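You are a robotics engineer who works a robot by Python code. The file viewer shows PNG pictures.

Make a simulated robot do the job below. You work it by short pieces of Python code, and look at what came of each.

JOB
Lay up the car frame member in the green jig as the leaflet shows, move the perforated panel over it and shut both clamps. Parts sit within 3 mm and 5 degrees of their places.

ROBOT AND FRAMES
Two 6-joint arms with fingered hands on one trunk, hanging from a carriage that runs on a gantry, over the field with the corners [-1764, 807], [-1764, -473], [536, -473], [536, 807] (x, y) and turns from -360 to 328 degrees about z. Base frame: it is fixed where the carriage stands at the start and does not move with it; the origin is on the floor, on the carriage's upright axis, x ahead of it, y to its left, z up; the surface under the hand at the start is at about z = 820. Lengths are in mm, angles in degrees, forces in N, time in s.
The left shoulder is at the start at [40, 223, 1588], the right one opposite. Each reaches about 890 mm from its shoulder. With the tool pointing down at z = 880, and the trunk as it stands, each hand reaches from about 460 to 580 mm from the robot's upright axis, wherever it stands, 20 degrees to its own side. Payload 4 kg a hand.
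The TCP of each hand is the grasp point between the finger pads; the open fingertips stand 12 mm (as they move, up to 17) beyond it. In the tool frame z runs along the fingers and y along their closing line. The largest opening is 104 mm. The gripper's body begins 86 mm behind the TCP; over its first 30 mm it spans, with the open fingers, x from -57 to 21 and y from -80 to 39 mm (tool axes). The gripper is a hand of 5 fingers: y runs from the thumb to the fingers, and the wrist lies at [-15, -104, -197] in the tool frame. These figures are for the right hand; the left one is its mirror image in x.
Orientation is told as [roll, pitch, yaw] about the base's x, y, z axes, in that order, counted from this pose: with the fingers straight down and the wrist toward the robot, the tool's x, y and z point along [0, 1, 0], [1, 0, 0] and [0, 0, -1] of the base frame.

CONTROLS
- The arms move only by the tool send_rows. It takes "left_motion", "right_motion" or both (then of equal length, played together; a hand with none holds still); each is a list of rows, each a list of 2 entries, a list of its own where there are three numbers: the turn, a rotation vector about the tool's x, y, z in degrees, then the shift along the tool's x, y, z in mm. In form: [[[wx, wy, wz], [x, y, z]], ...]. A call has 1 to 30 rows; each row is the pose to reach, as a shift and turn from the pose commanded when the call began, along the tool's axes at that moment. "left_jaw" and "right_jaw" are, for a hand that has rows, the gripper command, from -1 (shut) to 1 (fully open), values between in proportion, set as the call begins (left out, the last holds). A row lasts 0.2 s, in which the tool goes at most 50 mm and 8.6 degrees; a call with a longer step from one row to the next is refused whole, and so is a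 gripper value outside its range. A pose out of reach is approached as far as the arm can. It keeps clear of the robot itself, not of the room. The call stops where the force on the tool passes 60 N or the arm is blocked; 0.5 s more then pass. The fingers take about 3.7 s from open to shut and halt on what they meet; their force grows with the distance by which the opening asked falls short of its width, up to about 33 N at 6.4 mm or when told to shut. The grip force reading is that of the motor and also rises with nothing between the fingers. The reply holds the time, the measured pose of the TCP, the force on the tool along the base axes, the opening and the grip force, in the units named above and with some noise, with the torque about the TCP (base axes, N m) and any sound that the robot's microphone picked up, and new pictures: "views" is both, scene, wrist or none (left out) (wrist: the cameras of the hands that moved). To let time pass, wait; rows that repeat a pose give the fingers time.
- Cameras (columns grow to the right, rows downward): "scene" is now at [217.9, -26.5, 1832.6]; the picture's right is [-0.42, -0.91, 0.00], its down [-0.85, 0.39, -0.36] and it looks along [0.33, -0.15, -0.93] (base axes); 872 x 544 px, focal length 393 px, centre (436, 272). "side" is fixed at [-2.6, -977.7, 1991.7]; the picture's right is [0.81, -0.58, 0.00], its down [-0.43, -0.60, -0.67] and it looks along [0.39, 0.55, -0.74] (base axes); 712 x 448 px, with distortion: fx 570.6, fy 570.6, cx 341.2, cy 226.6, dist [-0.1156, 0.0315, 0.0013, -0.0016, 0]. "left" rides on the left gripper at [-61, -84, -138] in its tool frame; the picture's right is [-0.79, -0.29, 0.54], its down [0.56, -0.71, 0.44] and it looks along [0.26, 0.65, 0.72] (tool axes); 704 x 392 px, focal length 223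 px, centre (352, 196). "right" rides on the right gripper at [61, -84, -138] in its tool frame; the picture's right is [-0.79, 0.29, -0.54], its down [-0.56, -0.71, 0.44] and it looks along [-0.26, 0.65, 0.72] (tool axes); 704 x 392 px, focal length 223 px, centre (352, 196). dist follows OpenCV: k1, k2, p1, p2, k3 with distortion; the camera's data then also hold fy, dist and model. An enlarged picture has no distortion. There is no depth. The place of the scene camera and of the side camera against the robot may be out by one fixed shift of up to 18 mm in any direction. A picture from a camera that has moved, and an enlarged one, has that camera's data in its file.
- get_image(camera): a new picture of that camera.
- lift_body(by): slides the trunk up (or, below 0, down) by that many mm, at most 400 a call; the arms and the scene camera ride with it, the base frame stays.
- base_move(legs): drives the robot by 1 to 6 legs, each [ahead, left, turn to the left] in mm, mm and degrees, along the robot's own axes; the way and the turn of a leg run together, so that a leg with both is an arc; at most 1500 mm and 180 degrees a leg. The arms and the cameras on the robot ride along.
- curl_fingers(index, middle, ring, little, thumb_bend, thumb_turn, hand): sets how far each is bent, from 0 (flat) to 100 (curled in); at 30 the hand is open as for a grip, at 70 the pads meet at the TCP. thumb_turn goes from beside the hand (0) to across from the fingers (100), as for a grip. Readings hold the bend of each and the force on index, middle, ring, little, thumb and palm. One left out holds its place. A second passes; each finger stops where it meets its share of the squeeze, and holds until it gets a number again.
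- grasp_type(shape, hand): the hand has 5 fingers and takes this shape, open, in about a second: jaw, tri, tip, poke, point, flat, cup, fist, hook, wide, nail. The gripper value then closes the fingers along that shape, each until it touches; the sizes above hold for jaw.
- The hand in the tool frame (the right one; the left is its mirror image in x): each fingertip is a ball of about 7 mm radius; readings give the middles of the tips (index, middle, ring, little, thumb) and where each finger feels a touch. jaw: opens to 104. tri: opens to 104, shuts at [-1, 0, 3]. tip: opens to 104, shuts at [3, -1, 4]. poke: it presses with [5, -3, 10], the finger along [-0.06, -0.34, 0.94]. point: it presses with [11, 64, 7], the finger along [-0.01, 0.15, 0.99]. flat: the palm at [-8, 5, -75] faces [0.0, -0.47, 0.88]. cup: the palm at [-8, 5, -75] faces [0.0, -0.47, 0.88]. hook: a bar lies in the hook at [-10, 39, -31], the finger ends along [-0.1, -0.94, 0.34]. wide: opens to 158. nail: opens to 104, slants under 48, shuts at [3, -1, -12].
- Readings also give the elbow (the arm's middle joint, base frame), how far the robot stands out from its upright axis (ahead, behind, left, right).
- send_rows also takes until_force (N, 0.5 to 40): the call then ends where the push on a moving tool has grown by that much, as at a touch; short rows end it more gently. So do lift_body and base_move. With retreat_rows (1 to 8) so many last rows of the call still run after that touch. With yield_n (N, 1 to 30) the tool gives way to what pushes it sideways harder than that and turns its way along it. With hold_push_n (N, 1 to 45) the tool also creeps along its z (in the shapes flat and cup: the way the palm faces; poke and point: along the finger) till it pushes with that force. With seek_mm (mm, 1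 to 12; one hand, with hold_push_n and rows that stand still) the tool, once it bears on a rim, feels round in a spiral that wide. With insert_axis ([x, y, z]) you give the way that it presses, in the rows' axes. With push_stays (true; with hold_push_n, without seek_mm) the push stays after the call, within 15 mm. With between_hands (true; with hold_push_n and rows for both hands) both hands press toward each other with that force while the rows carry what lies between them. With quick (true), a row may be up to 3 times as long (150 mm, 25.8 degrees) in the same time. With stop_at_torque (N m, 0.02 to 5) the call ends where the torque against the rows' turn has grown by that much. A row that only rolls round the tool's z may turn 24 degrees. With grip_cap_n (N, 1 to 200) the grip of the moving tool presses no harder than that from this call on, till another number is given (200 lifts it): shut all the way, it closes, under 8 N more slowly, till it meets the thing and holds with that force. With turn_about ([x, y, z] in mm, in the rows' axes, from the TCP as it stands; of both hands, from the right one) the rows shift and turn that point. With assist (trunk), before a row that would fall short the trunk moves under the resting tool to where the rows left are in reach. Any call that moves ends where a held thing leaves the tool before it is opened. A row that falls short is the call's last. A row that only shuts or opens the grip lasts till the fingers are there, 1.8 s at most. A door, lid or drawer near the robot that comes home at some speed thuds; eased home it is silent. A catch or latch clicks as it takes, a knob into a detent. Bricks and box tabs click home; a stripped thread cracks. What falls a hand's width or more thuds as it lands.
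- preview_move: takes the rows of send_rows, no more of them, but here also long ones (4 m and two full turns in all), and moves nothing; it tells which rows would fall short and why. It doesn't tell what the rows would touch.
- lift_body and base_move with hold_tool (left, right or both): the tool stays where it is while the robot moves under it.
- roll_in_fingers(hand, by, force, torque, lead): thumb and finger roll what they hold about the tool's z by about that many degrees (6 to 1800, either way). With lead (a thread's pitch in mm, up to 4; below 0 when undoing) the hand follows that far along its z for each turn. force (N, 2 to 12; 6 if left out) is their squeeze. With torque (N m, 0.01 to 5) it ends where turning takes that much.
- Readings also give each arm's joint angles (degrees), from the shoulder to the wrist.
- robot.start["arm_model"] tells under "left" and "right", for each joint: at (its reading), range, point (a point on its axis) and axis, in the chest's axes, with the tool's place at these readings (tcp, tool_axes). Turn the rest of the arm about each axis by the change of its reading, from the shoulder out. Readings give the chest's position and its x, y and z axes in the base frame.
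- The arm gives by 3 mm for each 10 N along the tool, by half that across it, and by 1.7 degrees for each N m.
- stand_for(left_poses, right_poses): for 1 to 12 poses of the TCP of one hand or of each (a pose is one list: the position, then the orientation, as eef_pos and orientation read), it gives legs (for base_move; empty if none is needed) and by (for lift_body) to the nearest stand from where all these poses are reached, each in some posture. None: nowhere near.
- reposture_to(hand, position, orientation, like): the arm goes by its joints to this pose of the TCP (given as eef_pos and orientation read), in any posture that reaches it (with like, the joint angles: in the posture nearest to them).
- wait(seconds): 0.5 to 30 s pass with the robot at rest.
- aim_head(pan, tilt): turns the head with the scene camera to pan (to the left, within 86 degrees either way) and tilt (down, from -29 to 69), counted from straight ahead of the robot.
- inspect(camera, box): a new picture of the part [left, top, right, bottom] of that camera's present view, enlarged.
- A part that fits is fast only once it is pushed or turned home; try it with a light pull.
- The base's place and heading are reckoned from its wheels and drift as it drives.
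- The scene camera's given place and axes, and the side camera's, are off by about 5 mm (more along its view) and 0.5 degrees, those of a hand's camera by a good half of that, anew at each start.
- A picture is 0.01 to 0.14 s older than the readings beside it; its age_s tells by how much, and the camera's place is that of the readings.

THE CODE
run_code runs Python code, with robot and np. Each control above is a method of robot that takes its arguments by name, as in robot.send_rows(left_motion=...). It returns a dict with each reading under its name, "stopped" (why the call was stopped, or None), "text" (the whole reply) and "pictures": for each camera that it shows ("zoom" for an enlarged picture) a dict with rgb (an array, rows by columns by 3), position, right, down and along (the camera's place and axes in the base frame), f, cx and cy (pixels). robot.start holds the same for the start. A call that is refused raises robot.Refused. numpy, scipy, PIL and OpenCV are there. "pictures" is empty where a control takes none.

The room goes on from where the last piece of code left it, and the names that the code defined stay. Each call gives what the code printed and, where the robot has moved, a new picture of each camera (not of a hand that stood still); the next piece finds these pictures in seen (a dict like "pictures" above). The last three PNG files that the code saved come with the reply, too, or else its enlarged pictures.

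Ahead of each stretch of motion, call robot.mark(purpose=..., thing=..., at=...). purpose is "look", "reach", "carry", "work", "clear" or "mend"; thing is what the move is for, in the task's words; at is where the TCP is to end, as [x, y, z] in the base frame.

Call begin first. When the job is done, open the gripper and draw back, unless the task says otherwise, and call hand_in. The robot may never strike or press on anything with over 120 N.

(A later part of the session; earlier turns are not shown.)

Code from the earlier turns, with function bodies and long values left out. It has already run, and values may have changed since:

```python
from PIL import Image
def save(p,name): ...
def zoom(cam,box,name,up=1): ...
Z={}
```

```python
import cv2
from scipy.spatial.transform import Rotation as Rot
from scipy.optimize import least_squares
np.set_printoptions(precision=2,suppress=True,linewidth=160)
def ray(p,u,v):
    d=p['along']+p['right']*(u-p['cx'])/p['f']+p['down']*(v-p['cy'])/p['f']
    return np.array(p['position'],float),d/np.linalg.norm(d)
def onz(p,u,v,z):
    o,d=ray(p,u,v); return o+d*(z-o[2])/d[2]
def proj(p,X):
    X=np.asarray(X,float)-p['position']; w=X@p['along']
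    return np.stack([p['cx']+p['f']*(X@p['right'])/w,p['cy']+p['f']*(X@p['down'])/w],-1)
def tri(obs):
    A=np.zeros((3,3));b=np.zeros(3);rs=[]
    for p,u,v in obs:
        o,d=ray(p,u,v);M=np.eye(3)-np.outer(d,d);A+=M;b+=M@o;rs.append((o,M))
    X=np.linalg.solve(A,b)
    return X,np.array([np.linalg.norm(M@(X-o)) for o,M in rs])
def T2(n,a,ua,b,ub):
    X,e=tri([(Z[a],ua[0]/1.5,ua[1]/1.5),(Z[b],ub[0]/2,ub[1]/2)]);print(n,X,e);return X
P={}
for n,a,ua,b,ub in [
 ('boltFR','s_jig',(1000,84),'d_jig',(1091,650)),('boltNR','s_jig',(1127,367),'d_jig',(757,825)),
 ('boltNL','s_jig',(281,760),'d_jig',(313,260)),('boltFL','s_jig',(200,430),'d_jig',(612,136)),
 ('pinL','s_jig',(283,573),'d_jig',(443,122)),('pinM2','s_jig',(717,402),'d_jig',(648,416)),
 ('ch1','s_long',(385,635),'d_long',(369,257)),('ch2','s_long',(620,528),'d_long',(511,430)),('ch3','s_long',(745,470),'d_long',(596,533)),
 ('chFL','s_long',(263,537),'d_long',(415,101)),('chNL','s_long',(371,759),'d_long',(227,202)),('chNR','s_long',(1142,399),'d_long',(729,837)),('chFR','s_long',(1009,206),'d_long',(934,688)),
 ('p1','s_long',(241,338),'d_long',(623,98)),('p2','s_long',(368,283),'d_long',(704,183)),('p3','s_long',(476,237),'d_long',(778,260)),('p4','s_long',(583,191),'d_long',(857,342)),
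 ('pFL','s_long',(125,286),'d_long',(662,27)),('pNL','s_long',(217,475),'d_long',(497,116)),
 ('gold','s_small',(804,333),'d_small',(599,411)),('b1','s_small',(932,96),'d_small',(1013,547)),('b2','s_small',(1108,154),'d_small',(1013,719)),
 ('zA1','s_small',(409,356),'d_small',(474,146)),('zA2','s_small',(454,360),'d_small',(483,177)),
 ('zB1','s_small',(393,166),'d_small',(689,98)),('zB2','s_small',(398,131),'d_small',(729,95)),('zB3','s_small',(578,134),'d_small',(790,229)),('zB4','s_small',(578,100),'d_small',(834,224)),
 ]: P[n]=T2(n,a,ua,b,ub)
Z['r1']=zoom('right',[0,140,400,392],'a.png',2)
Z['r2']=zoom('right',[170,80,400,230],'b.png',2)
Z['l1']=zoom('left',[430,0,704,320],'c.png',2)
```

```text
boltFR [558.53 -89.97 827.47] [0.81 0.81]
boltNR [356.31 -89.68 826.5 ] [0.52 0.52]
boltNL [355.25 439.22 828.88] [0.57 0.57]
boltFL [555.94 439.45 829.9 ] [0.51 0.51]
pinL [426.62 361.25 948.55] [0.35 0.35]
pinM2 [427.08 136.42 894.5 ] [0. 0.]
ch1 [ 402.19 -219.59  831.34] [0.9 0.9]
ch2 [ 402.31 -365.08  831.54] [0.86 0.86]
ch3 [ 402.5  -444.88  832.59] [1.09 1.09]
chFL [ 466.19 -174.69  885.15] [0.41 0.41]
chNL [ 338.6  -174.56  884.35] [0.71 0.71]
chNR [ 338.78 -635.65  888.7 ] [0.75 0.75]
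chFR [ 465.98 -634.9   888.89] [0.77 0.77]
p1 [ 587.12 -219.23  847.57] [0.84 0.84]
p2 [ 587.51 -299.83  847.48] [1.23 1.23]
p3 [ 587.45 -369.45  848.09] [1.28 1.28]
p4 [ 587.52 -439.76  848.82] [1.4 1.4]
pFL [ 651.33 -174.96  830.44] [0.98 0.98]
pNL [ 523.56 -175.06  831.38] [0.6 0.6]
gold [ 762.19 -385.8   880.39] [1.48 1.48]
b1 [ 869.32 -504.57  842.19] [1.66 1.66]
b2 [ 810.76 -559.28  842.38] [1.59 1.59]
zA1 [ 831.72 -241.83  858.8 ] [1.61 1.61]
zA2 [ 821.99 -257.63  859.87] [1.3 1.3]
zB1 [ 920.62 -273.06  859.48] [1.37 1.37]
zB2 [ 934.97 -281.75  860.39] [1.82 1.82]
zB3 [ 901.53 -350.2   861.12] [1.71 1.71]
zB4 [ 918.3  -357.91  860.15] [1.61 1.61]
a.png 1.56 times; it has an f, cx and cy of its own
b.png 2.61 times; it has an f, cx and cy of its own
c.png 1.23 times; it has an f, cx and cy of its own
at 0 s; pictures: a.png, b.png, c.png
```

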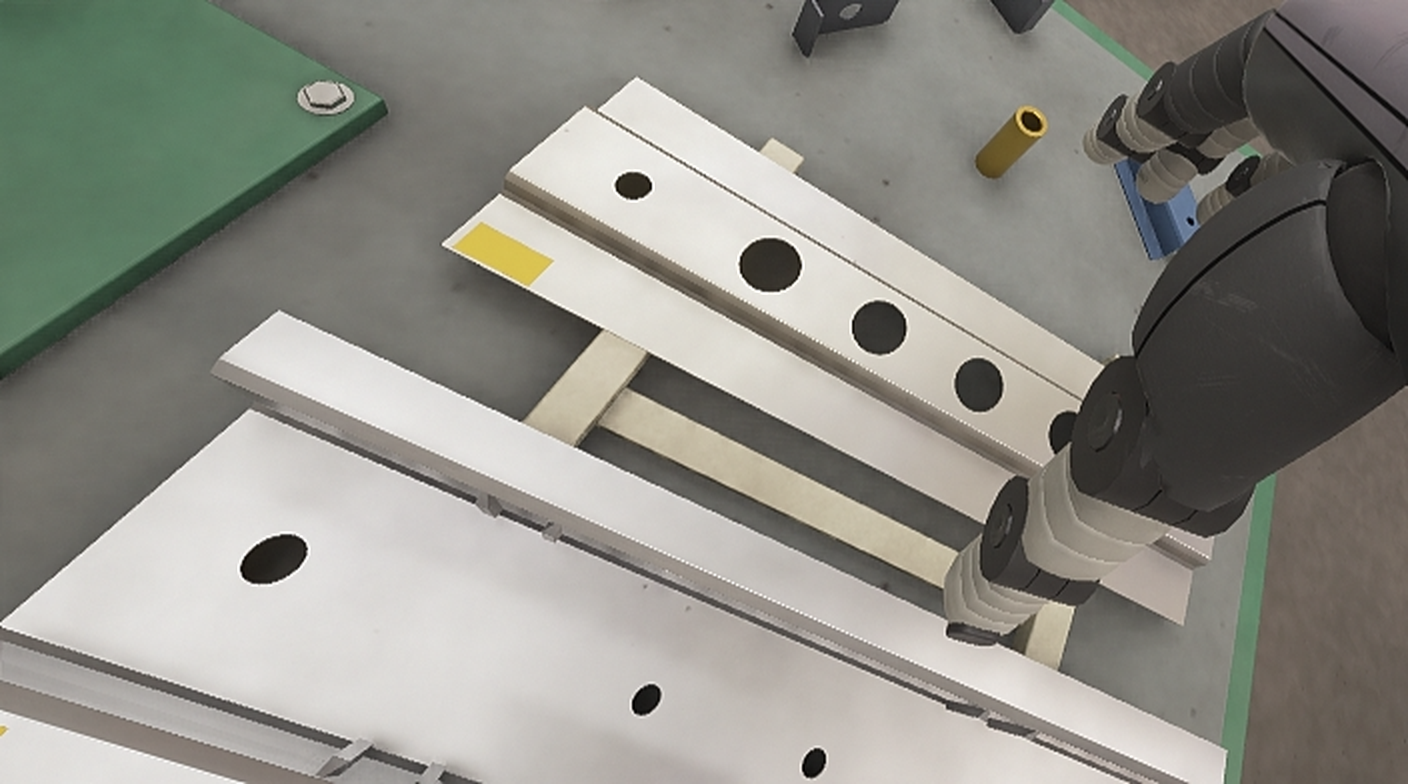

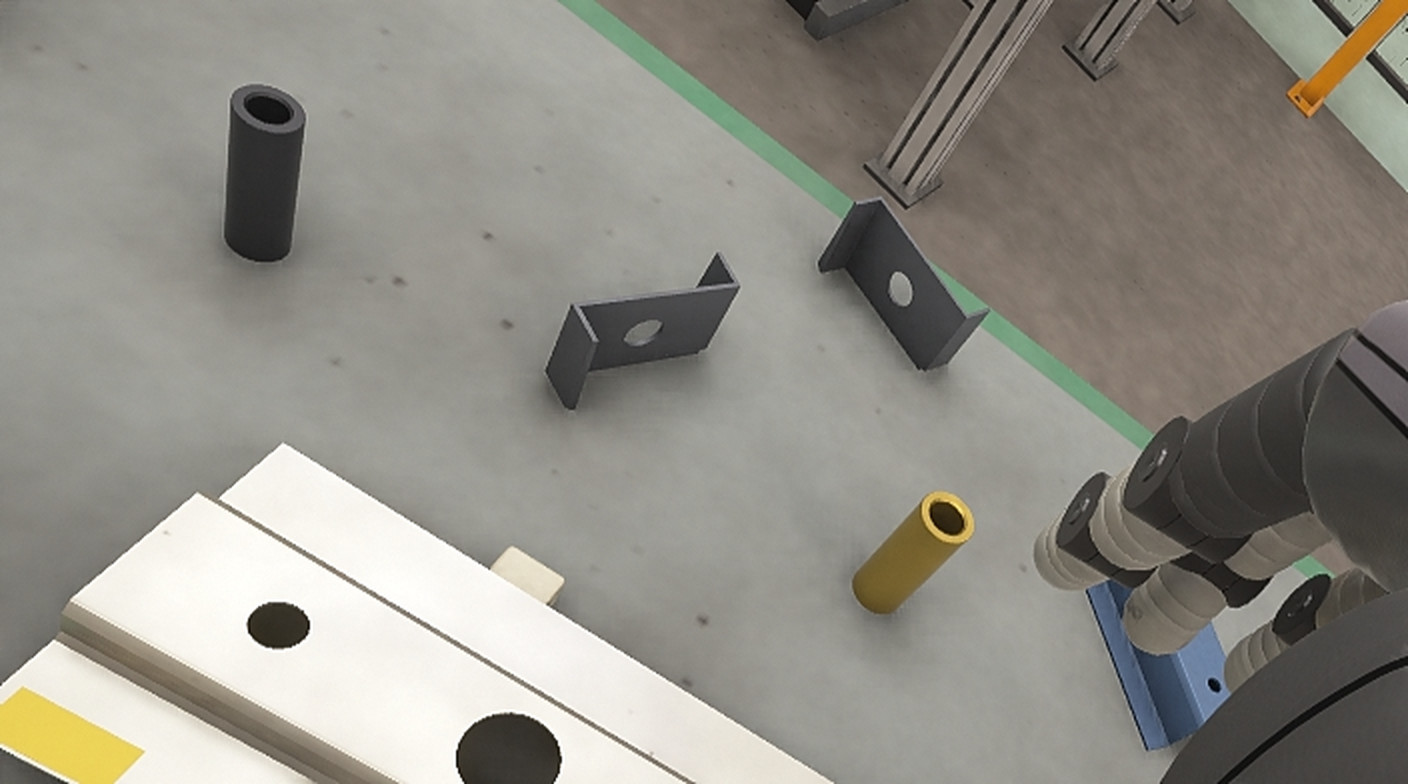

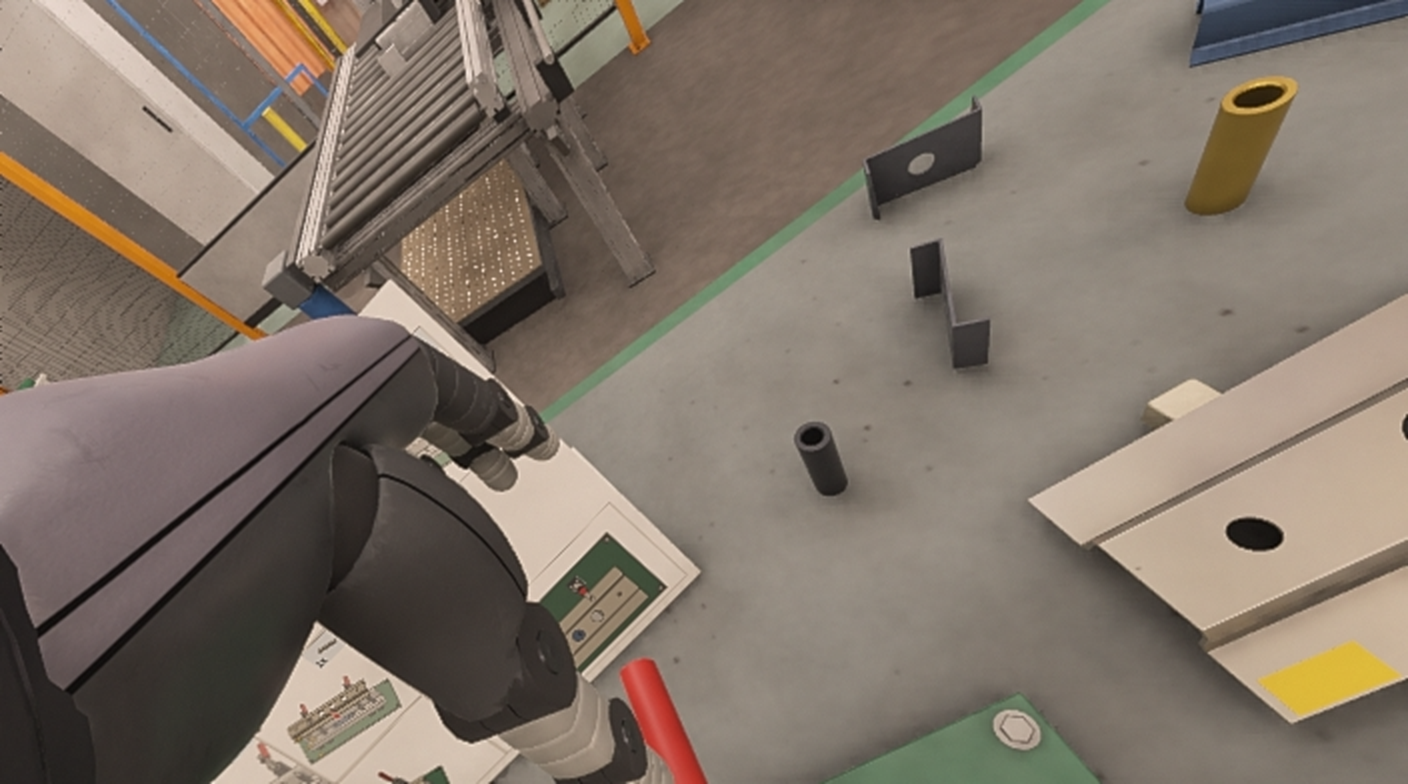

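```python
AM=robot.start['arm_model']
R0=np.array([[0,1,0],[1,0,0],[0,0,-1]],float).T
def Rof(o): return Rot.from_euler('xyz',o,degrees=True).as_matrix()@R0
def oof(R): return Rot.from_matrix(R@R0.T).as_euler('xyz',degrees=True)
def fk(h,q,pts=False):
    m=AM[h];R=np.eye(3);t=np.zeros(3);out=[]
    for i in range(7):
        a=np.array(m['axis'][i]);p=np.array(m['point'][i]);out.append(R@p+t)
        if i==2: continue
        Ri=cv2.Rodrigues(a/np.linalg.norm(a)*np.radians(q[i]-m['at'][i]))[0]
        t=R@(p-Ri@p)+t;R=R@Ri
    r=(R@np.array(m['tcp'])+t,R@np.array(m['tool_axes']).T)
    return r+(np.array(out),) if pts else r
idx=[0,1,3,4,5,6]
def ik(h,pos,R,stand,q0=None):
    x,y,hd,z=stand;Rb=Rot.from_euler('z',hd,degrees=True).as_matrix()
    p=Rb.T@(np.array(pos,float)-[x,y,z]);Rc=Rb.T@R
    rg=np.array(AM[h]['range'])[idx]
    if q0 is None: q0=[20,10,0,80,0,-60,0]
    def f(v):
        q=np.zeros(7);q[idx]=v;a,b=fk(h,q)
        return np.r_[a-p,300*cv2.Rodrigues(b@Rc.T)[0].ravel()]
    s=least_squares(f,np.clip(np.array(q0,float)[idx],rg[:,0]+.1,rg[:,1]-.1),bounds=(rg[:,0],rg[:,1]),max_nfev=60)
    q=np.zeros(7);q[idx]=s.x
    return q,np.linalg.norm(s.fun)
for z in (1588,1500,1420):
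  for name,pos,yaw in [('ch',(402,-405,885),0),('panel',(587,-405,845),0),('jig',(427,176,900),0),('jigup',(427,176,1020),0),('gold',(762,-386,870),0),('black',(765,-130,870),0)]:
    q,e=ik('right',pos,Rof([0,0,yaw]),(0,0,0,z));print(z,name,q,round(e,1))
OBS=[] # (image key, feature, u, v)
CAM={'s_jig':'scene','s_long':'scene','s_small':'scene','d_jig':'side','d_long':'side','d_small':'side','r1':'right','r2':'right','l1':'left'}
def add(k,s,**kw):
    for n,(u,v) in kw.items(): OBS.append((k,n,(u+.5)/s,(v+.5)/s))
add('s_jig',1.5,boltFR=(1000,84),boltNR=(1127,367),boltNL=(281,760),boltFL=(200,430),pinL=(283,573),pinM2=(717,402),p0NL=(1139,78),ch1=(1282,213))
add('d_jig',2,boltFR=(1091,650),boltNR=(757,825),boltNL=(313,260),boltFL=(612,136),pinL=(443,122),pinM2=(648,416))
add('s_long',1.5,ch1=(385,635),ch2=(620,528),ch3=(745,470),chFL=(263,537),chNL=(371,759),chNR=(1142,399),chFR=(1009,206),p1=(241,338),p2=(368,283),p3=(476,237),p4=(583,191),pFL=(125,286),pNL=(217,475))
add('d_long',2,ch1=(369,257),ch2=(511,430),ch3=(596,533),chFL=(415,101),chNL=(227,202),chNR=(729,837),chFR=(934,688),p1=(623,98),p2=(704,183),p3=(778,260),p4=(857,342),pFL=(662,27),pNL=(497,116),pNR=(1006,679))
add('s_small',1.5,gold=(804,333),b1=(932,96),b2=(1108,154),zA1=(409,356),zA2=(454,360),zA3=(422,524),zA4=(467,529),zB1=(393,166),zB2=(398,131),zB3=(578,134),zB4=(578,100),black=(180,654))
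add('d_small',2,gold=(599,411),b1=(1013,547),b2=(1013,719),zA1=(474,146),zA2=(483,177),zB1=(689,98),zB2=(729,95),zB3=(790,229),zB4=(834,224))
add('r1',2,boltFR=(324,95),ch1=(274,558),ch2=(646,699),ch3=(814,763),chFL=(280,311),p1=(633,185),p2=(770,264),p3=(879,327),p4=(979,384),pFL=(637,78),pNL=(442,243),pNR=(1184,625),gold=(1031,121))
add('r2',2,black=(267,108),gold=(947,517),b2=(1214,685),p1=(278,625),pFL=(283,444),zA1=(719,253),zA2=(738,286),zA3=(574,305),zA4=(596,342),zB1=(857,203),zB2=(879,200),zB3=(968,316),zB4=(989,310))
add('l1',2,black=(813,436),gold=(1259,95),p1=(1254,534),pFL=(1029,501),pNL=(1291,723),boltFR=(1017,730),zA1=(911,247),zA2=(941,240),zA3=(951,325),zA4=(990,319),zB1=(868,174),zB2=(865,160),zB3=(981,108),zB4=(975,97))
def corr(p,c,shift=np.zeros(3)):
    M=np.stack([p['right'],p['down'],p['along']],1)
    M2=M@cv2.Rodrigues(np.radians(c[:3]))[0]
    q=dict(p);q['position']=p['position']+M@c[3:]+shift;q['right'],q['down'],q['along']=M2.T
    return q
from collections import Counter
names=[n for n in dict.fromkeys(o[1] for o in OBS) if len({CAM[o[0]] for o in OBS if o[1]==n})>1]
X0=np.array([tri([(Z[k],u,v) for k,m,u,v in OBS if m==n])[0] for n in names])
cams=['scene','side','right','left']
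levels=[['boltFR','boltNR','boltNL','boltFL'],['ch1','ch2','ch3'],['chFL','chNL','chNR','chFR'],['p1','p2','p3','p4'],['pFL','pNL','pNR'],['gold','black'],['zA1','zA2','zA3','zA4','zB1','zB2','zB3','zB4']]
def res(v):
    C=dict(zip(cams,v[:24].reshape(4,6)));sh=v[24:27];X=dict(zip(names,v[27:].reshape(-1,3)))
    Q={k:corr(Z[k],C[CAM[k]],sh if CAM[k] in('scene','side') else np.zeros(3)) for k in CAM}
    r=[(proj(Q[k],X[n])-[u,w])/0.5 for k,n,u,w in OBS if n in X]
    pr=[C['scene']/[.4,.4,.4,3,3,6],C['side']/[.4,.4,.4,3,3,6],C['right']/[.25,.25,.25,1.8,1.8,3],C['left']/[.25,.25,.25,1.8,1.8,3],sh/9]
    lv=[(np.array([X[n][2] for n in L])-np.mean([X[n][2] for n in L]))/0.2 for L in levels]
    return np.concatenate(r+pr+lv)
s=least_squares(res,np.r_[np.zeros(27),X0.ravel()],loss='soft_l1')
print(s.x[:24].reshape(4,6),s.x[24:27],np.sqrt(np.mean(s.fun**2)))
C0=dict(zip(cams,s.x[:24].reshape(4,6)));SH=s.x[24:27];XP=dict(zip(names,s.x[27:].reshape(-1,3)))
for n in names: print(n,XP[n])
```

```text
1588 ch [ -3.5   15.9    0.    65.85  27.41 -26.89 -14.33] 0.0
1588 panel [ 34.5   11.43   0.    15.36  42.91 -14.41 -41.38] 63.8
1588 jig [  18.34  -23.      0.     31.53  140.32   19.27 -147.47] 75.0
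1588 jigup [  28.58  -23.      0.      2.   -142.8   -14.86  140.38] 137.5
1588 gold [ 43.72   7.44   0.    13.16  22.35 -14.4  -22.21] 160.2
1588 black [ 42.45  -7.09   0.     2.   -72.21  -6.93  72.58] 153.9
1500 ch [-11.9   20.73   0.    88.99  21.16 -40.15  -0.55] 0.0
1500 panel [ 39.58  12.83   0.    15.58  36.   -21.98 -34.53] 3.0
1500 jig [  26.86  -23.      0.      2.   -142.12  -16.62  139.25] 115.5
1500 jigup [ 12.72 -23.     0.    71.52   6.63 -55.19  -8.45] 244.4
1500 gold [ 48.73   7.92   0.    13.06  17.16 -20.17 -17.31] 108.0
1500 black [ 48.49  -9.87   0.     3.93 -40.23 -14.15  40.99] 99.9
1420 ch [-16.34  27.52   0.   105.14  20.95 -50.5    9.  ] 0.0
1420 panel [ 22.35  14.76   0.    58.29  20.4  -45.01 -10.91] 0.0
1420 jig [ 13.87 -23.     0.    60.33   5.36 -43.76  -8.35] 230.0
1420 jigup [ 15.29 -23.     0.    86.88   7.36 -75.29  -5.2 ] 267.9
1420 gold [ 54.2    8.62   0.    13.06  15.05 -26.95 -15.57] 67.2
1420 black [ 54.16 -10.94   0.     5.79 -27.73 -22.04  28.92] 57.6
[[-0.4  -0.26  0.04  0.78 -1.24  1.39]
 [-0.03 -0.11  0.05 -1.67 -1.33  0.59]
 [ 0.14  0.05  0.05  2.72  0.16  2.57]
 [-0.16 -0.07  0.28 -0.5   2.94  0.49]] [ 1.5   4.93 12.25] 0.5315635514006979
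boltFR [557.15 -79.59 836.65]
boltNR [354.72 -79.48 836.62]
boltNL [354.02 452.7  836.67]
boltFL [555.9  453.33 836.68]
pinL [425.34 372.49 958.59]
pinM2 [425.71 146.85 904.44]
ch1 [ 401.31 -209.29  839.59]
ch2 [ 401.47 -354.74  839.55]
ch3 [ 401.73 -434.84  839.6 ]
chFL [ 465.23 -164.61  894.43]
chNL [ 337.42 -164.57  894.43]
chNR [ 338.42 -626.03  894.49]
chFR [ 465.9  -625.16  894.47]
p1 [ 586.62 -208.89  855.25]
p2 [ 586.84 -289.27  855.25]
p3 [ 586.94 -359.14  855.25]
p4 [ 587.28 -429.52  855.26]
pFL [ 650.28 -164.23  839.12]
pNL [ 522.77 -164.28  839.18]
pNR [ 523.59 -625.74  839.16]
gold [ 761.93 -375.43  887.38]
b1 [ 869.94 -494.13  847.33]
b2 [ 811.39 -548.97  847.33]
zA1 [ 831.32 -231.33  866.58]
zA2 [ 821.99 -246.83  866.56]
zA3 [ 757.38 -204.57  866.55]
zA4 [ 747.68 -220.14  866.54]
zB1 [ 920.48 -262.5   866.55]
zB2 [ 935.34 -270.94  866.58]
zB3 [ 902.44 -339.71  866.7 ]
zB4 [ 918.37 -347.38  866.54]
black [732.33 -93.52 887.44]
at 0 s; pictures: none, as the robot has not moved
```

```python
def cz(k): return corr(Z[k],C0[CAM[k]],SH if CAM[k] in('scene','side') else np.zeros(3))
def look(k,cam,box,name,up=None):
    up=up or (1.5 if cam=='scene' else 2)
    Z[k]=zoom(cam,box,name,up);CAM[k]=cam;Z[k]['up']=up
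look('d_clamp',"side",[185,100,280,180],'a.png')
look('s_clampL','scene',[205,305,305,435],'b.png')
look('s_clampR','scene',[310,268,430,378],'c.png')
```

```text
a.png 5.49 times; it has an f, cx and cy of its own
b.png 4.19 times; it has an f, cx and cy of its own
c.png 4.95 times; it has an f, cx and cy of its own
at 0 s; pictures: a.png, b.png, c.png
```

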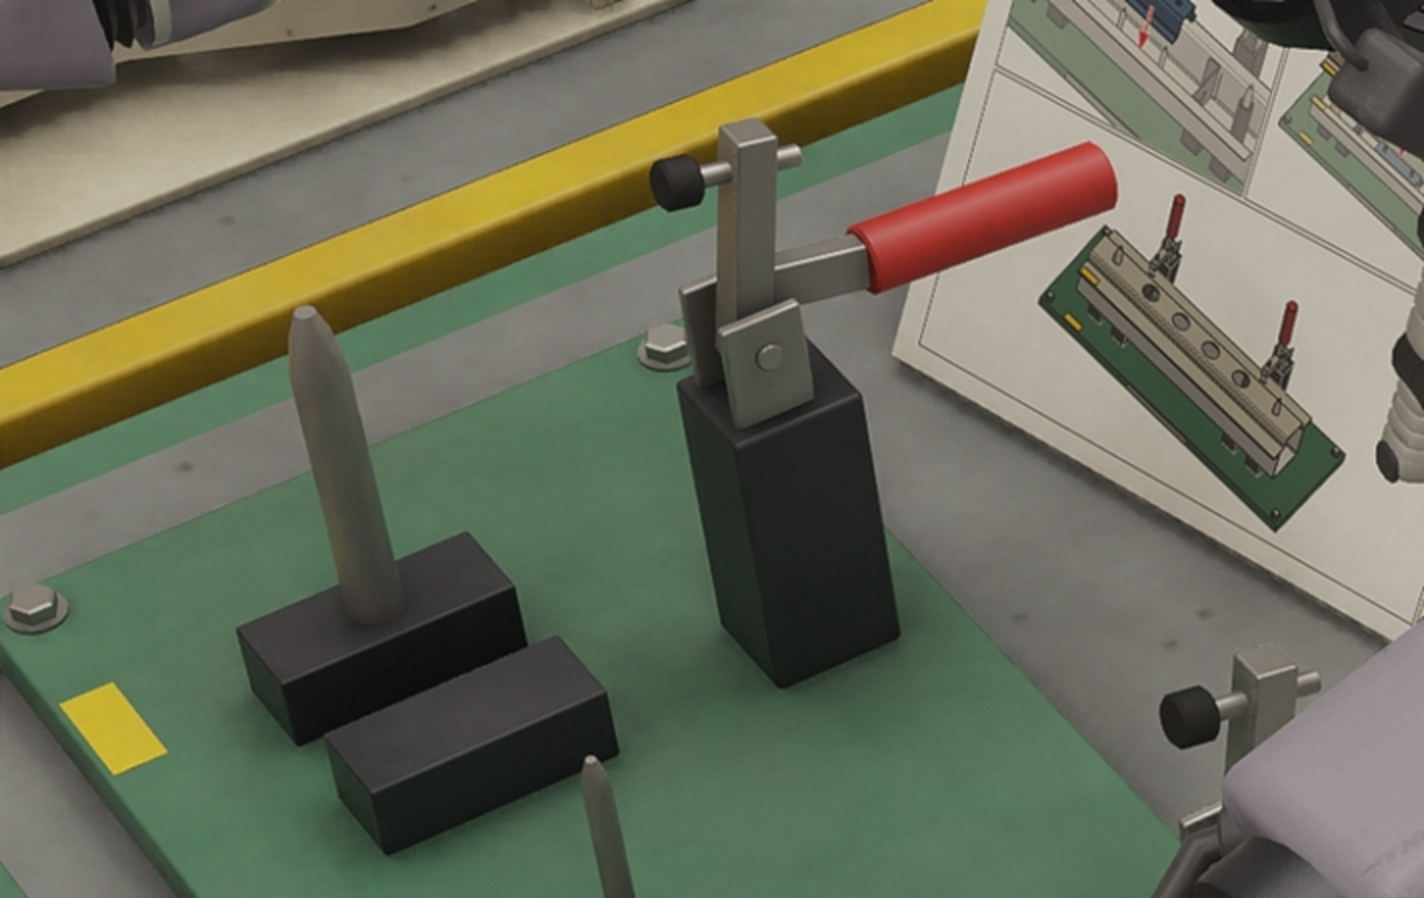

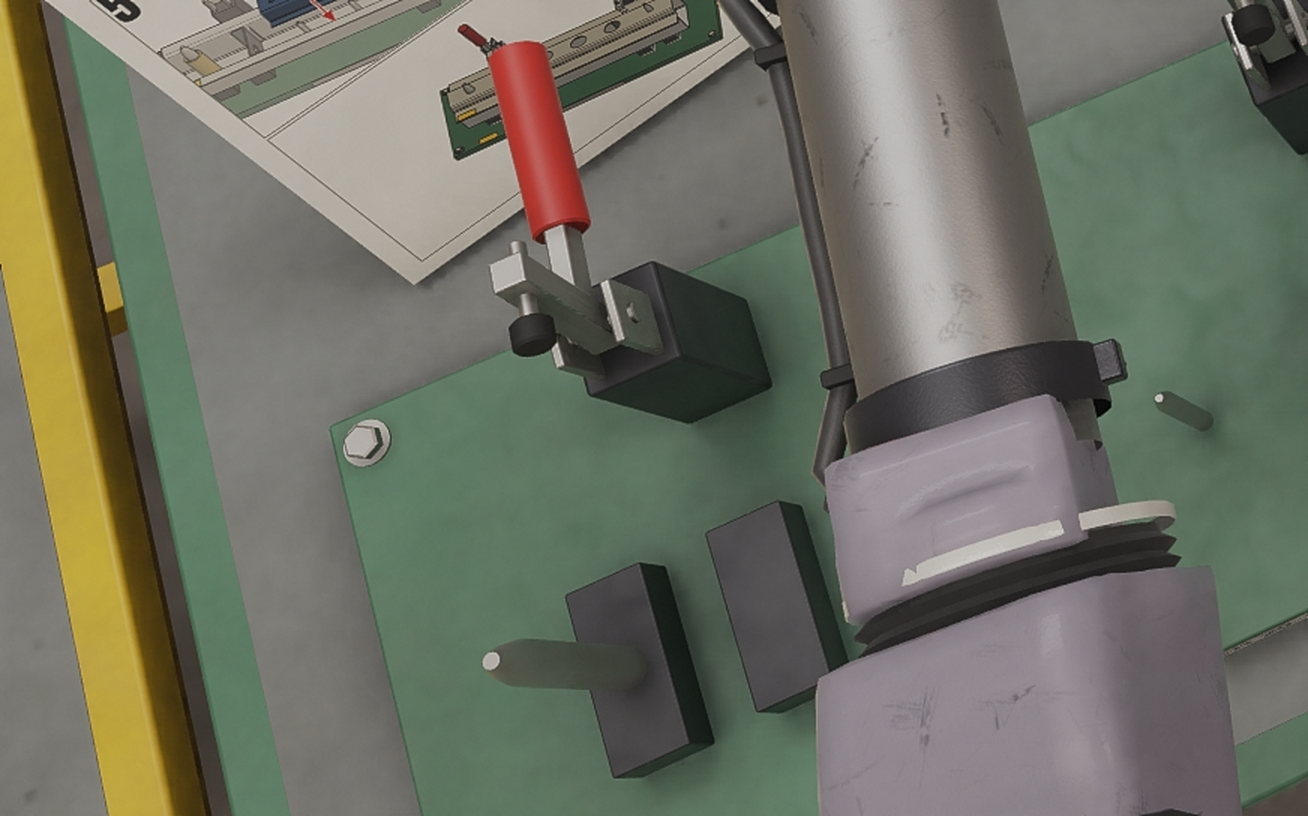

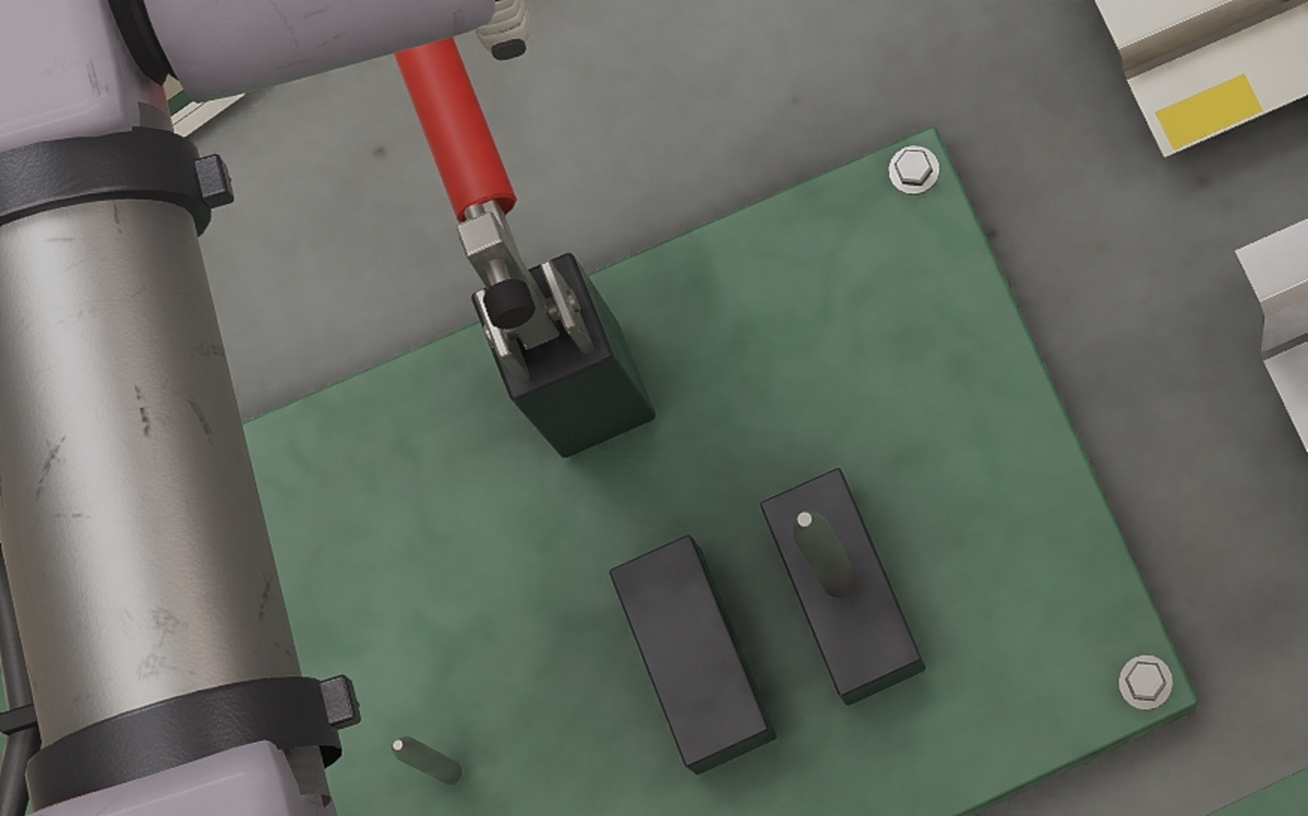

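```python
look('d_chend',"side",[340,340,490,425],'a.png')
look('s_rib','scene',[440,275,530,352],'b.png')
look('r_leaf','right',[0,0,160,90],'c.png')
```

```text
a.png 4.64 times; it has an f, cx and cy of its own
b.png 7.07 times; it has an f, cx and cy of its own
c.png 4.36 times; it has an f, cx and cy of its own
at 0 s; pictures: a.png, b.png, c.png
```

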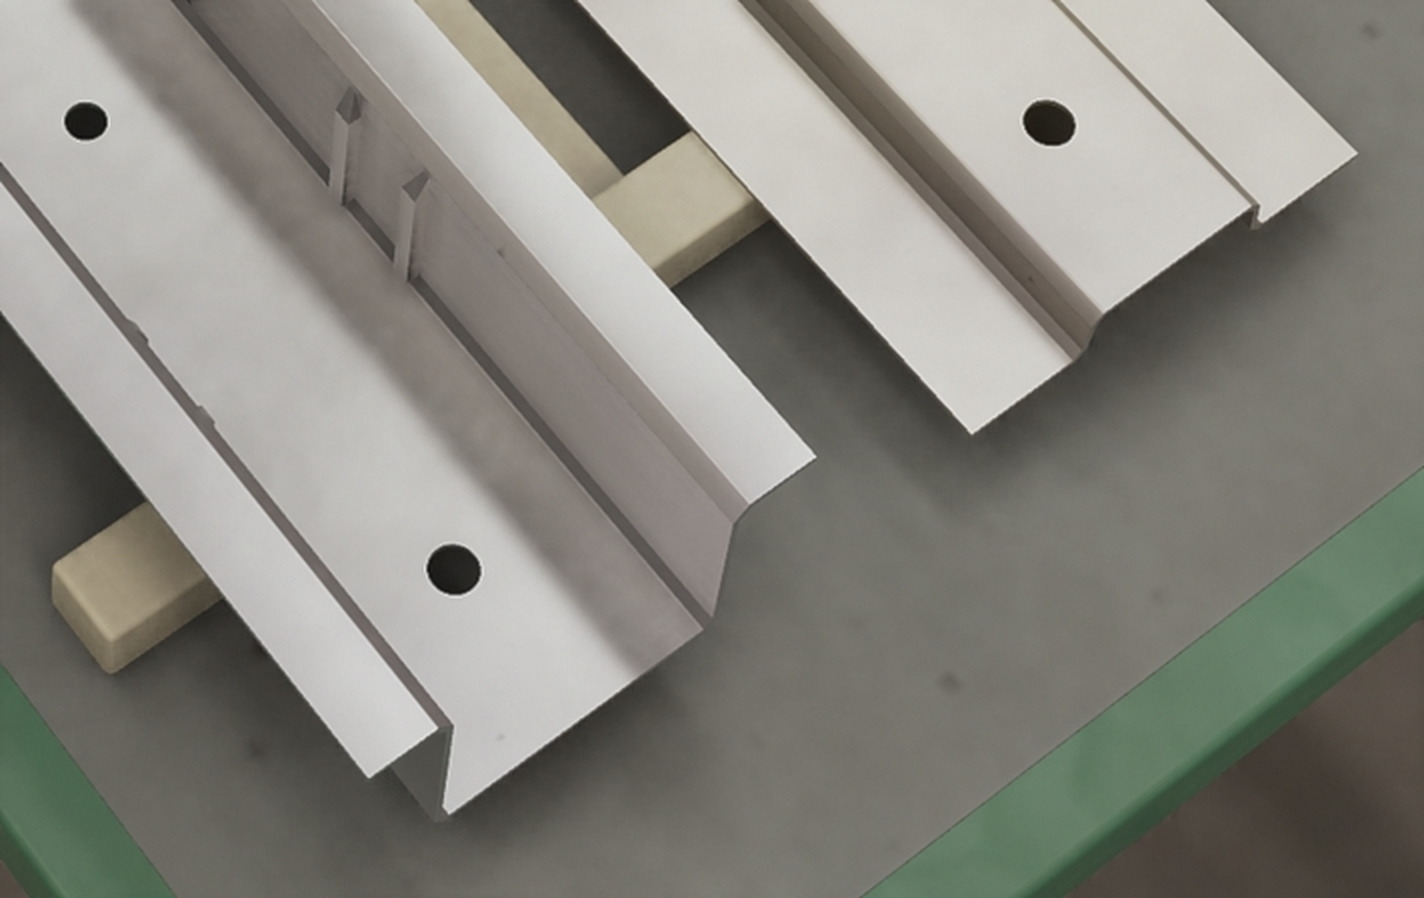

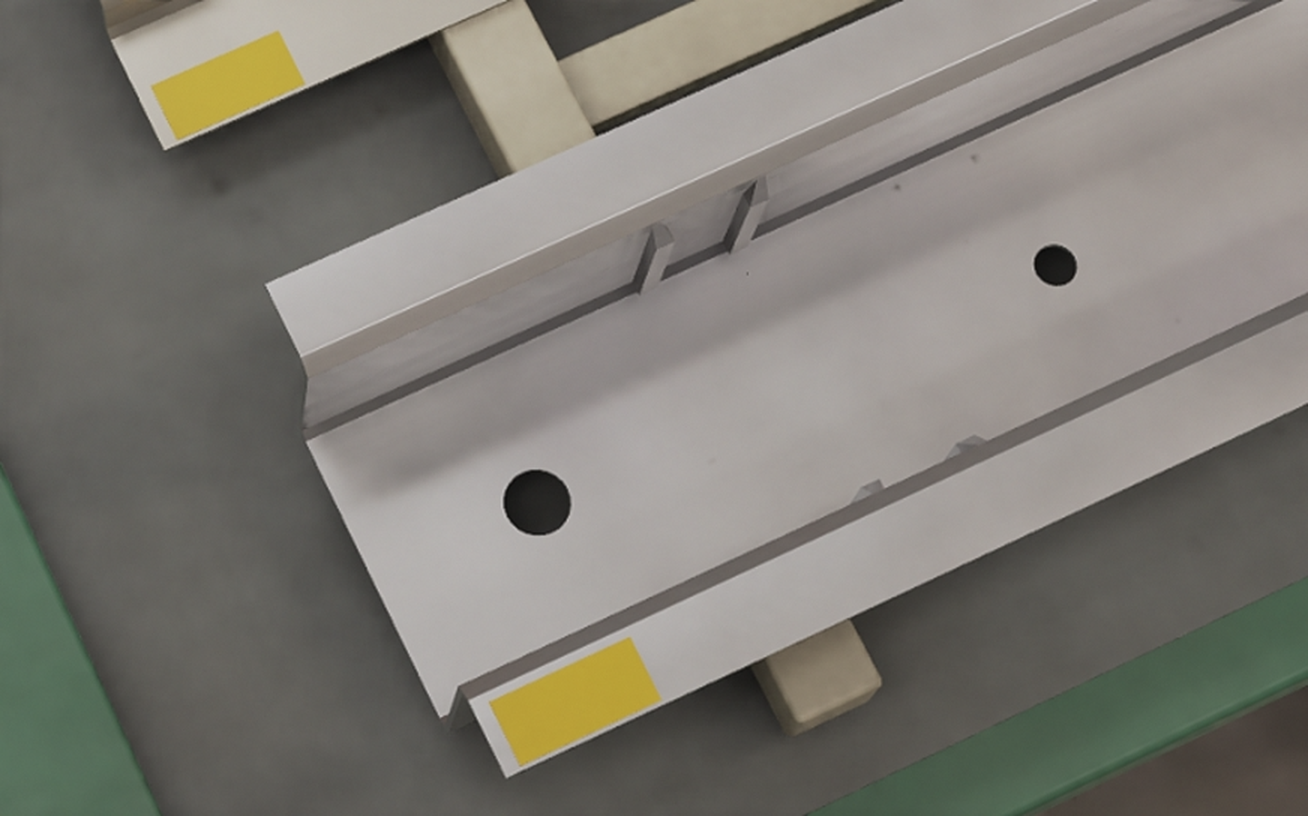

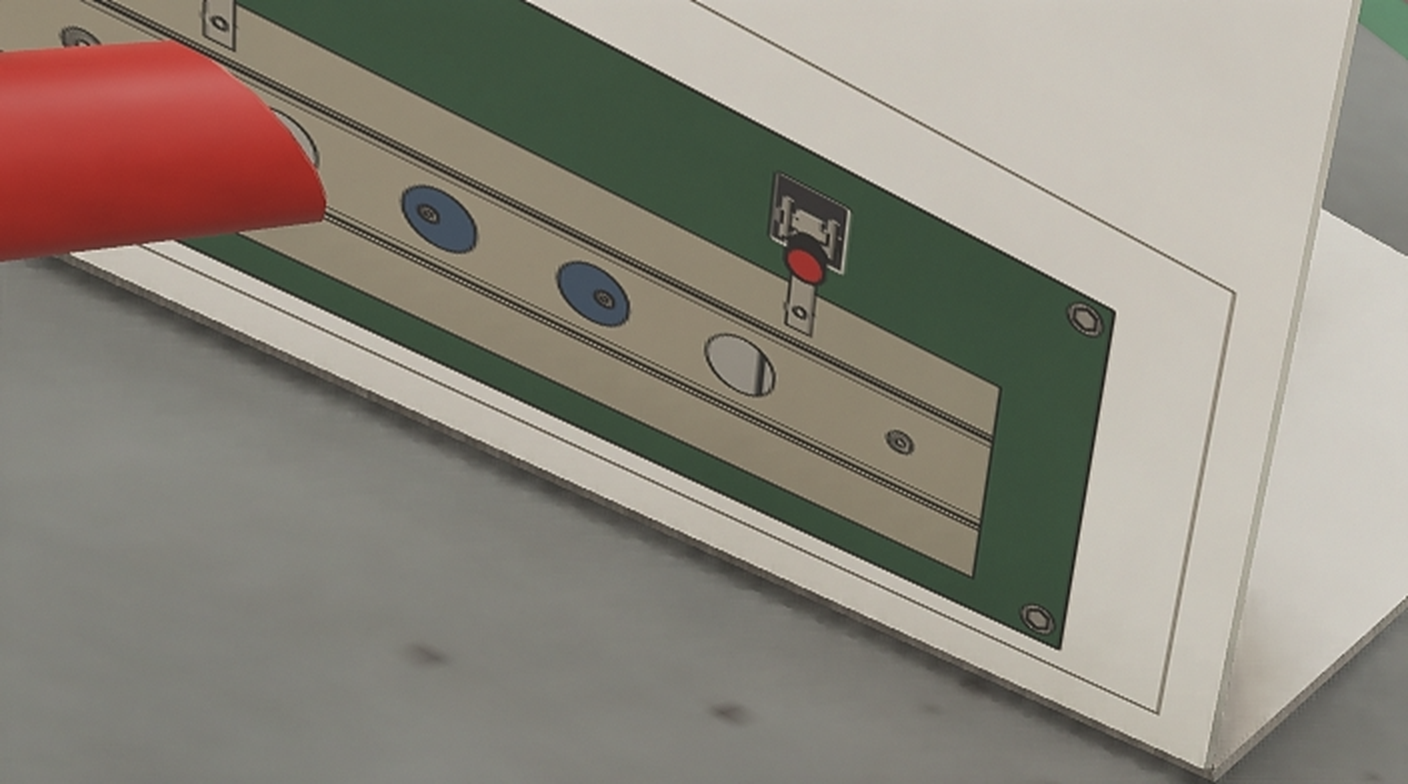

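```python
def ob(k,u,v):
    s=Z[k].get('up',1.5 if CAM[k]=='scene' else 2);return cz(k),(u+.5)/s,(v+.5)/s
def TT(n,*a):
    X,e=tri([ob(*x) for x in a]);print(n,X,e);return X
def OZ(n,k,u,v,z):
    X=onz(*ob(k,u,v),z);print(n,X);return X
def OP(n,k,u,v,ax,val):
    o,d=ray(*ob(k,u,v));X=o+d*(val-o[ax])/d[ax];print(n,X);return X
TT('pinL',('d_clamp',304,313),('s_clampL',491,661))
TT('blk1',('d_clamp',237,629),('s_clampL',614,777));TT('blk2',('d_clamp',466,532),('s_clampL',566,596));TT('blk3',('d_clamp',514,586),('s_clampL',640,562));TT('blk4',('d_clamp',283,685),('s_clampL',691,743))
TT('blkb1',('d_clamp',325,735),('s_clampL',757,712));TT('blkb3',('d_clamp',606,692),('s_clampL',779,500))
TT('post top NR',('d_clamp',741,449),('s_clampL',681,357));TT('post top FR',('d_clamp',861,396),('s_clampL',654,262));TT('post top NL',('d_clamp',678,384),('s_clampL',588,396));TT('post bot',('d_clamp',782,687),('s_clampL',689,422))
TT('pivot',('d_clamp',770,357),('s_clampL',635,313))
TT('armtop',('d_clamp',747,132),('s_clampL',508,273))
TT('rubber',('d_clamp',676,183),('s_clampL',532,334))
TT('rubberR',('d_clamp',1189,717),('s_clampR',510,303))
TT('armtopR',('d_clamp',1264,661),('s_clampR',478,236))
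TT('hend',('d_clamp',1103,175),('s_clampL',516,50));TT('hstart',('d_clamp',863,260),('s_clampL',561,228))
OZ('pinR','s_clampR',804,519,958.6);OZ('pinM2','s_clampR',398,745,904.4);OZ('pinM1','d_clamp',591,760,904.4)
OZ('ch4','d_chend',454,569,839.6);OZ('p6','d_chend',1049,122,855.25)
for n,u,v,z in [('flN',370,778,894.4),('flNi',437,728,894.4),('flFi',749,505,894.4),('flF',816,457,894.4),('floorN',451,813,839.6),('floorF',702,629,839.6),('pN',972,434,839.1),('pNi',1074,360,839.1),('ptN',1105,312,855.25),('ptF',1251,206,855.25),('pF',1357,153,839.1),('ribF1',337,203,839.6),('ribF2',401,281,839.6)]: OZ(n,'d_chend',u,v,z)
for n,u,v,x in [('ribFtop1',352,88,442),('ribFtop2',425,170,442),('ribN1',135,330,364),('ribN2',205,415,364)]: OP(n,'d_chend',u,v,0,x)
OP('wallF top','d_chend',734,525,1,-625.3);OP('wallF bot','d_chend',713,615,1,-625.3)
for n,u,v,z in [('ribF1',647,290,839.6),('ribF2',738,250,839.6),('ribN1',873,487,875),('ribN2',969,443,875),('h',504,502,839.6),('h',571,502,839.6),('h2',1034,265,839.6),('h2',1077,265,839.6)]: OZ(n,'s_rib',u,v,z)
TT('leafBL',('d_clamp',892,354),('s_clampL',417,286));OZ('leafBR','r_leaf',1210,768,822)
Z['s0']=robot.start['pictures']['scene'];CAM['s0']='scene';Z['s0']['up']=1
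look('d_leaf',"side",[240,35,390,185],'a.png',1)
TT('leafTR',('d_leaf',550,171),('s0',290,165));TT('leafTL',('d_leaf',231,25),('s0',117,271))
for n,u,v,z in [('bt1',902,55,847.3),('bt2',1163,139,847.3),('bt3',1141,198,847.3),('bt4',877,110,847.3),('bf1',856,184,821),('bf2',1115,268,821)]: OZ(n,'s_small',u,v,z)
for n,u,v,z in [('bf',901,796,821),('bf',1091,824,821),('bf',906,541,821),('bf',1087,567,821),('bw',940,799,821),('bw',1055,820,821)]: OZ(n,'d_small',u,v,z)
for n,u,v in [('g',772,333),('g',836,333),('gi',783,333),('gi',825,333),('k',152,654),('k',208,654),('ki',163,654),('ki',197,654)]: OZ(n,'s_small',u,v,887.4)
```

```text
pinL [425.5  372.97 957.78] [0.16 0.16]
blk1 [389.97 387.02 854.89] [0.06 0.06]
blk2 [460.57 386.79 855.47] [0. 0.]
blk3 [460.91 357.69 855.55] [0.05 0.05]
blk4 [389.67 357.36 855.48] [0.14 0.14]
blkb1 [389.98 331.79 855.46] [0.14 0.14]
blkb3 [460.99 302.55 855.58] [0.06 0.06]
post top NR [511.16 300.56 918.12] [0.65 0.65]
post top FR [548.6  299.93 919.5 ] [0.11 0.11]
post top NL [511.14 335.72 917.89] [0.13 0.13]
post bot [527.52 350.04 787.33] [3.56 3.56]
pivot [525.78 303.59 941.09] [0.16 0.16]
armtop [ 536.12  317.32 1002.41] [0.02 0.02]
rubber [514.57 317.92 995.17] [0.43 0.43]
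rubberR [514.58  56.41 996.43] [0.39 0.39]
armtopR [ 536.59   57.43 1002.09] [0.09 0.09]
hend [639.   317.74 943.66] [0.44 0.44]
hstart [563.93 317.62 948.16] [0.61 0.61]
pinR [426.46   1.57 958.6 ]
pinM2 [425.81 146.83 904.4 ]
pinM1 [425.6  226.83 904.4 ]
ch4 [ 401.77 -579.92  839.6 ]
p6 [ 587.39 -579.37  855.25]
flN [ 338.   -625.13  894.4 ]
flNi [ 356.79 -624.79  894.4 ]
flFi [ 446.07 -624.91  894.4 ]
flF [ 465.96 -624.92  894.4 ]
floorN [ 364.6  -625.13  839.6 ]
floorF [ 439.18 -624.8   839.6 ]
pN [ 523.28 -624.83  839.1 ]
pNi [ 556.22 -624.83  839.1 ]
ptN [ 563.1  -624.75  855.25]
ptF [ 611.31 -624.67  855.25]
pF [ 651.54 -624.51  839.1 ]
ribF1 [ 438.11 -488.91  839.6 ]
ribF2 [ 437.76 -514.6   839.6 ]
ribFtop1 [ 442.   -486.38  886.98]
ribFtop2 [ 442.   -514.24  888.19]
ribN1 [ 364.   -504.79  881.29]
ribN2 [ 364.   -531.79  882.4 ]
wallF top [ 441.86 -625.3   890.24]
wallF bot [ 441.39 -625.3   845.04]
ribF1 [ 438.42 -258.4   839.6 ]
ribF2 [ 438.23 -283.94  839.6 ]
ribN1 [ 365.06 -276.78  875.  ]
ribN2 [ 365.02 -302.63  875.  ]
h [ 404.71 -201.79  839.6 ]
h [ 397.86 -216.77  839.6 ]
h2 [ 403.86 -349.65  839.6 ]
h2 [ 399.37 -359.46  839.6 ]
leafBL [614.63 425.65 822.39] [0.6 0.6]
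leafBR [724.54  19.97 822.  ]
a.png 2.93 times; it has an f, cx and cy of its own
leafTR [ 865.99   56.87 1083.59] [0.24 0.24]
leafTL [ 758.98  460.84 1084.73] [2.11 2.11]
bt1 [ 894.62 -492.17  847.3 ]
bt2 [ 808.12 -574.15  847.3 ]
bt3 [ 785.34 -550.86  847.3 ]
bt4 [ 873.16 -469.07  847.3 ]
bf1 [ 859.   -454.62  821.  ]
bf2 [ 773.02 -537.    821.  ]
bf [ 771.53 -539.38  821.  ]
bf [ 818.7  -588.13  821.  ]
bf [ 858.65 -457.22  821.  ]
bf [ 905.82 -506.51  821.  ]
bw [ 782.13 -548.59  821.  ]
bw [ 809.38 -579.33  821.  ]
g [ 767.46 -363.63  887.4 ]
g [ 756.72 -387.    887.4 ]
gi [ 765.62 -367.65  887.4 ]
gi [ 758.57 -382.98  887.4 ]
k [736.99 -83.75 887.4 ]
k [ 728.02 -103.31  887.4 ]
ki [735.23 -87.6  887.4 ]
ki [729.78 -99.47 887.4 ]
at 0 s; pictures: a.png
```

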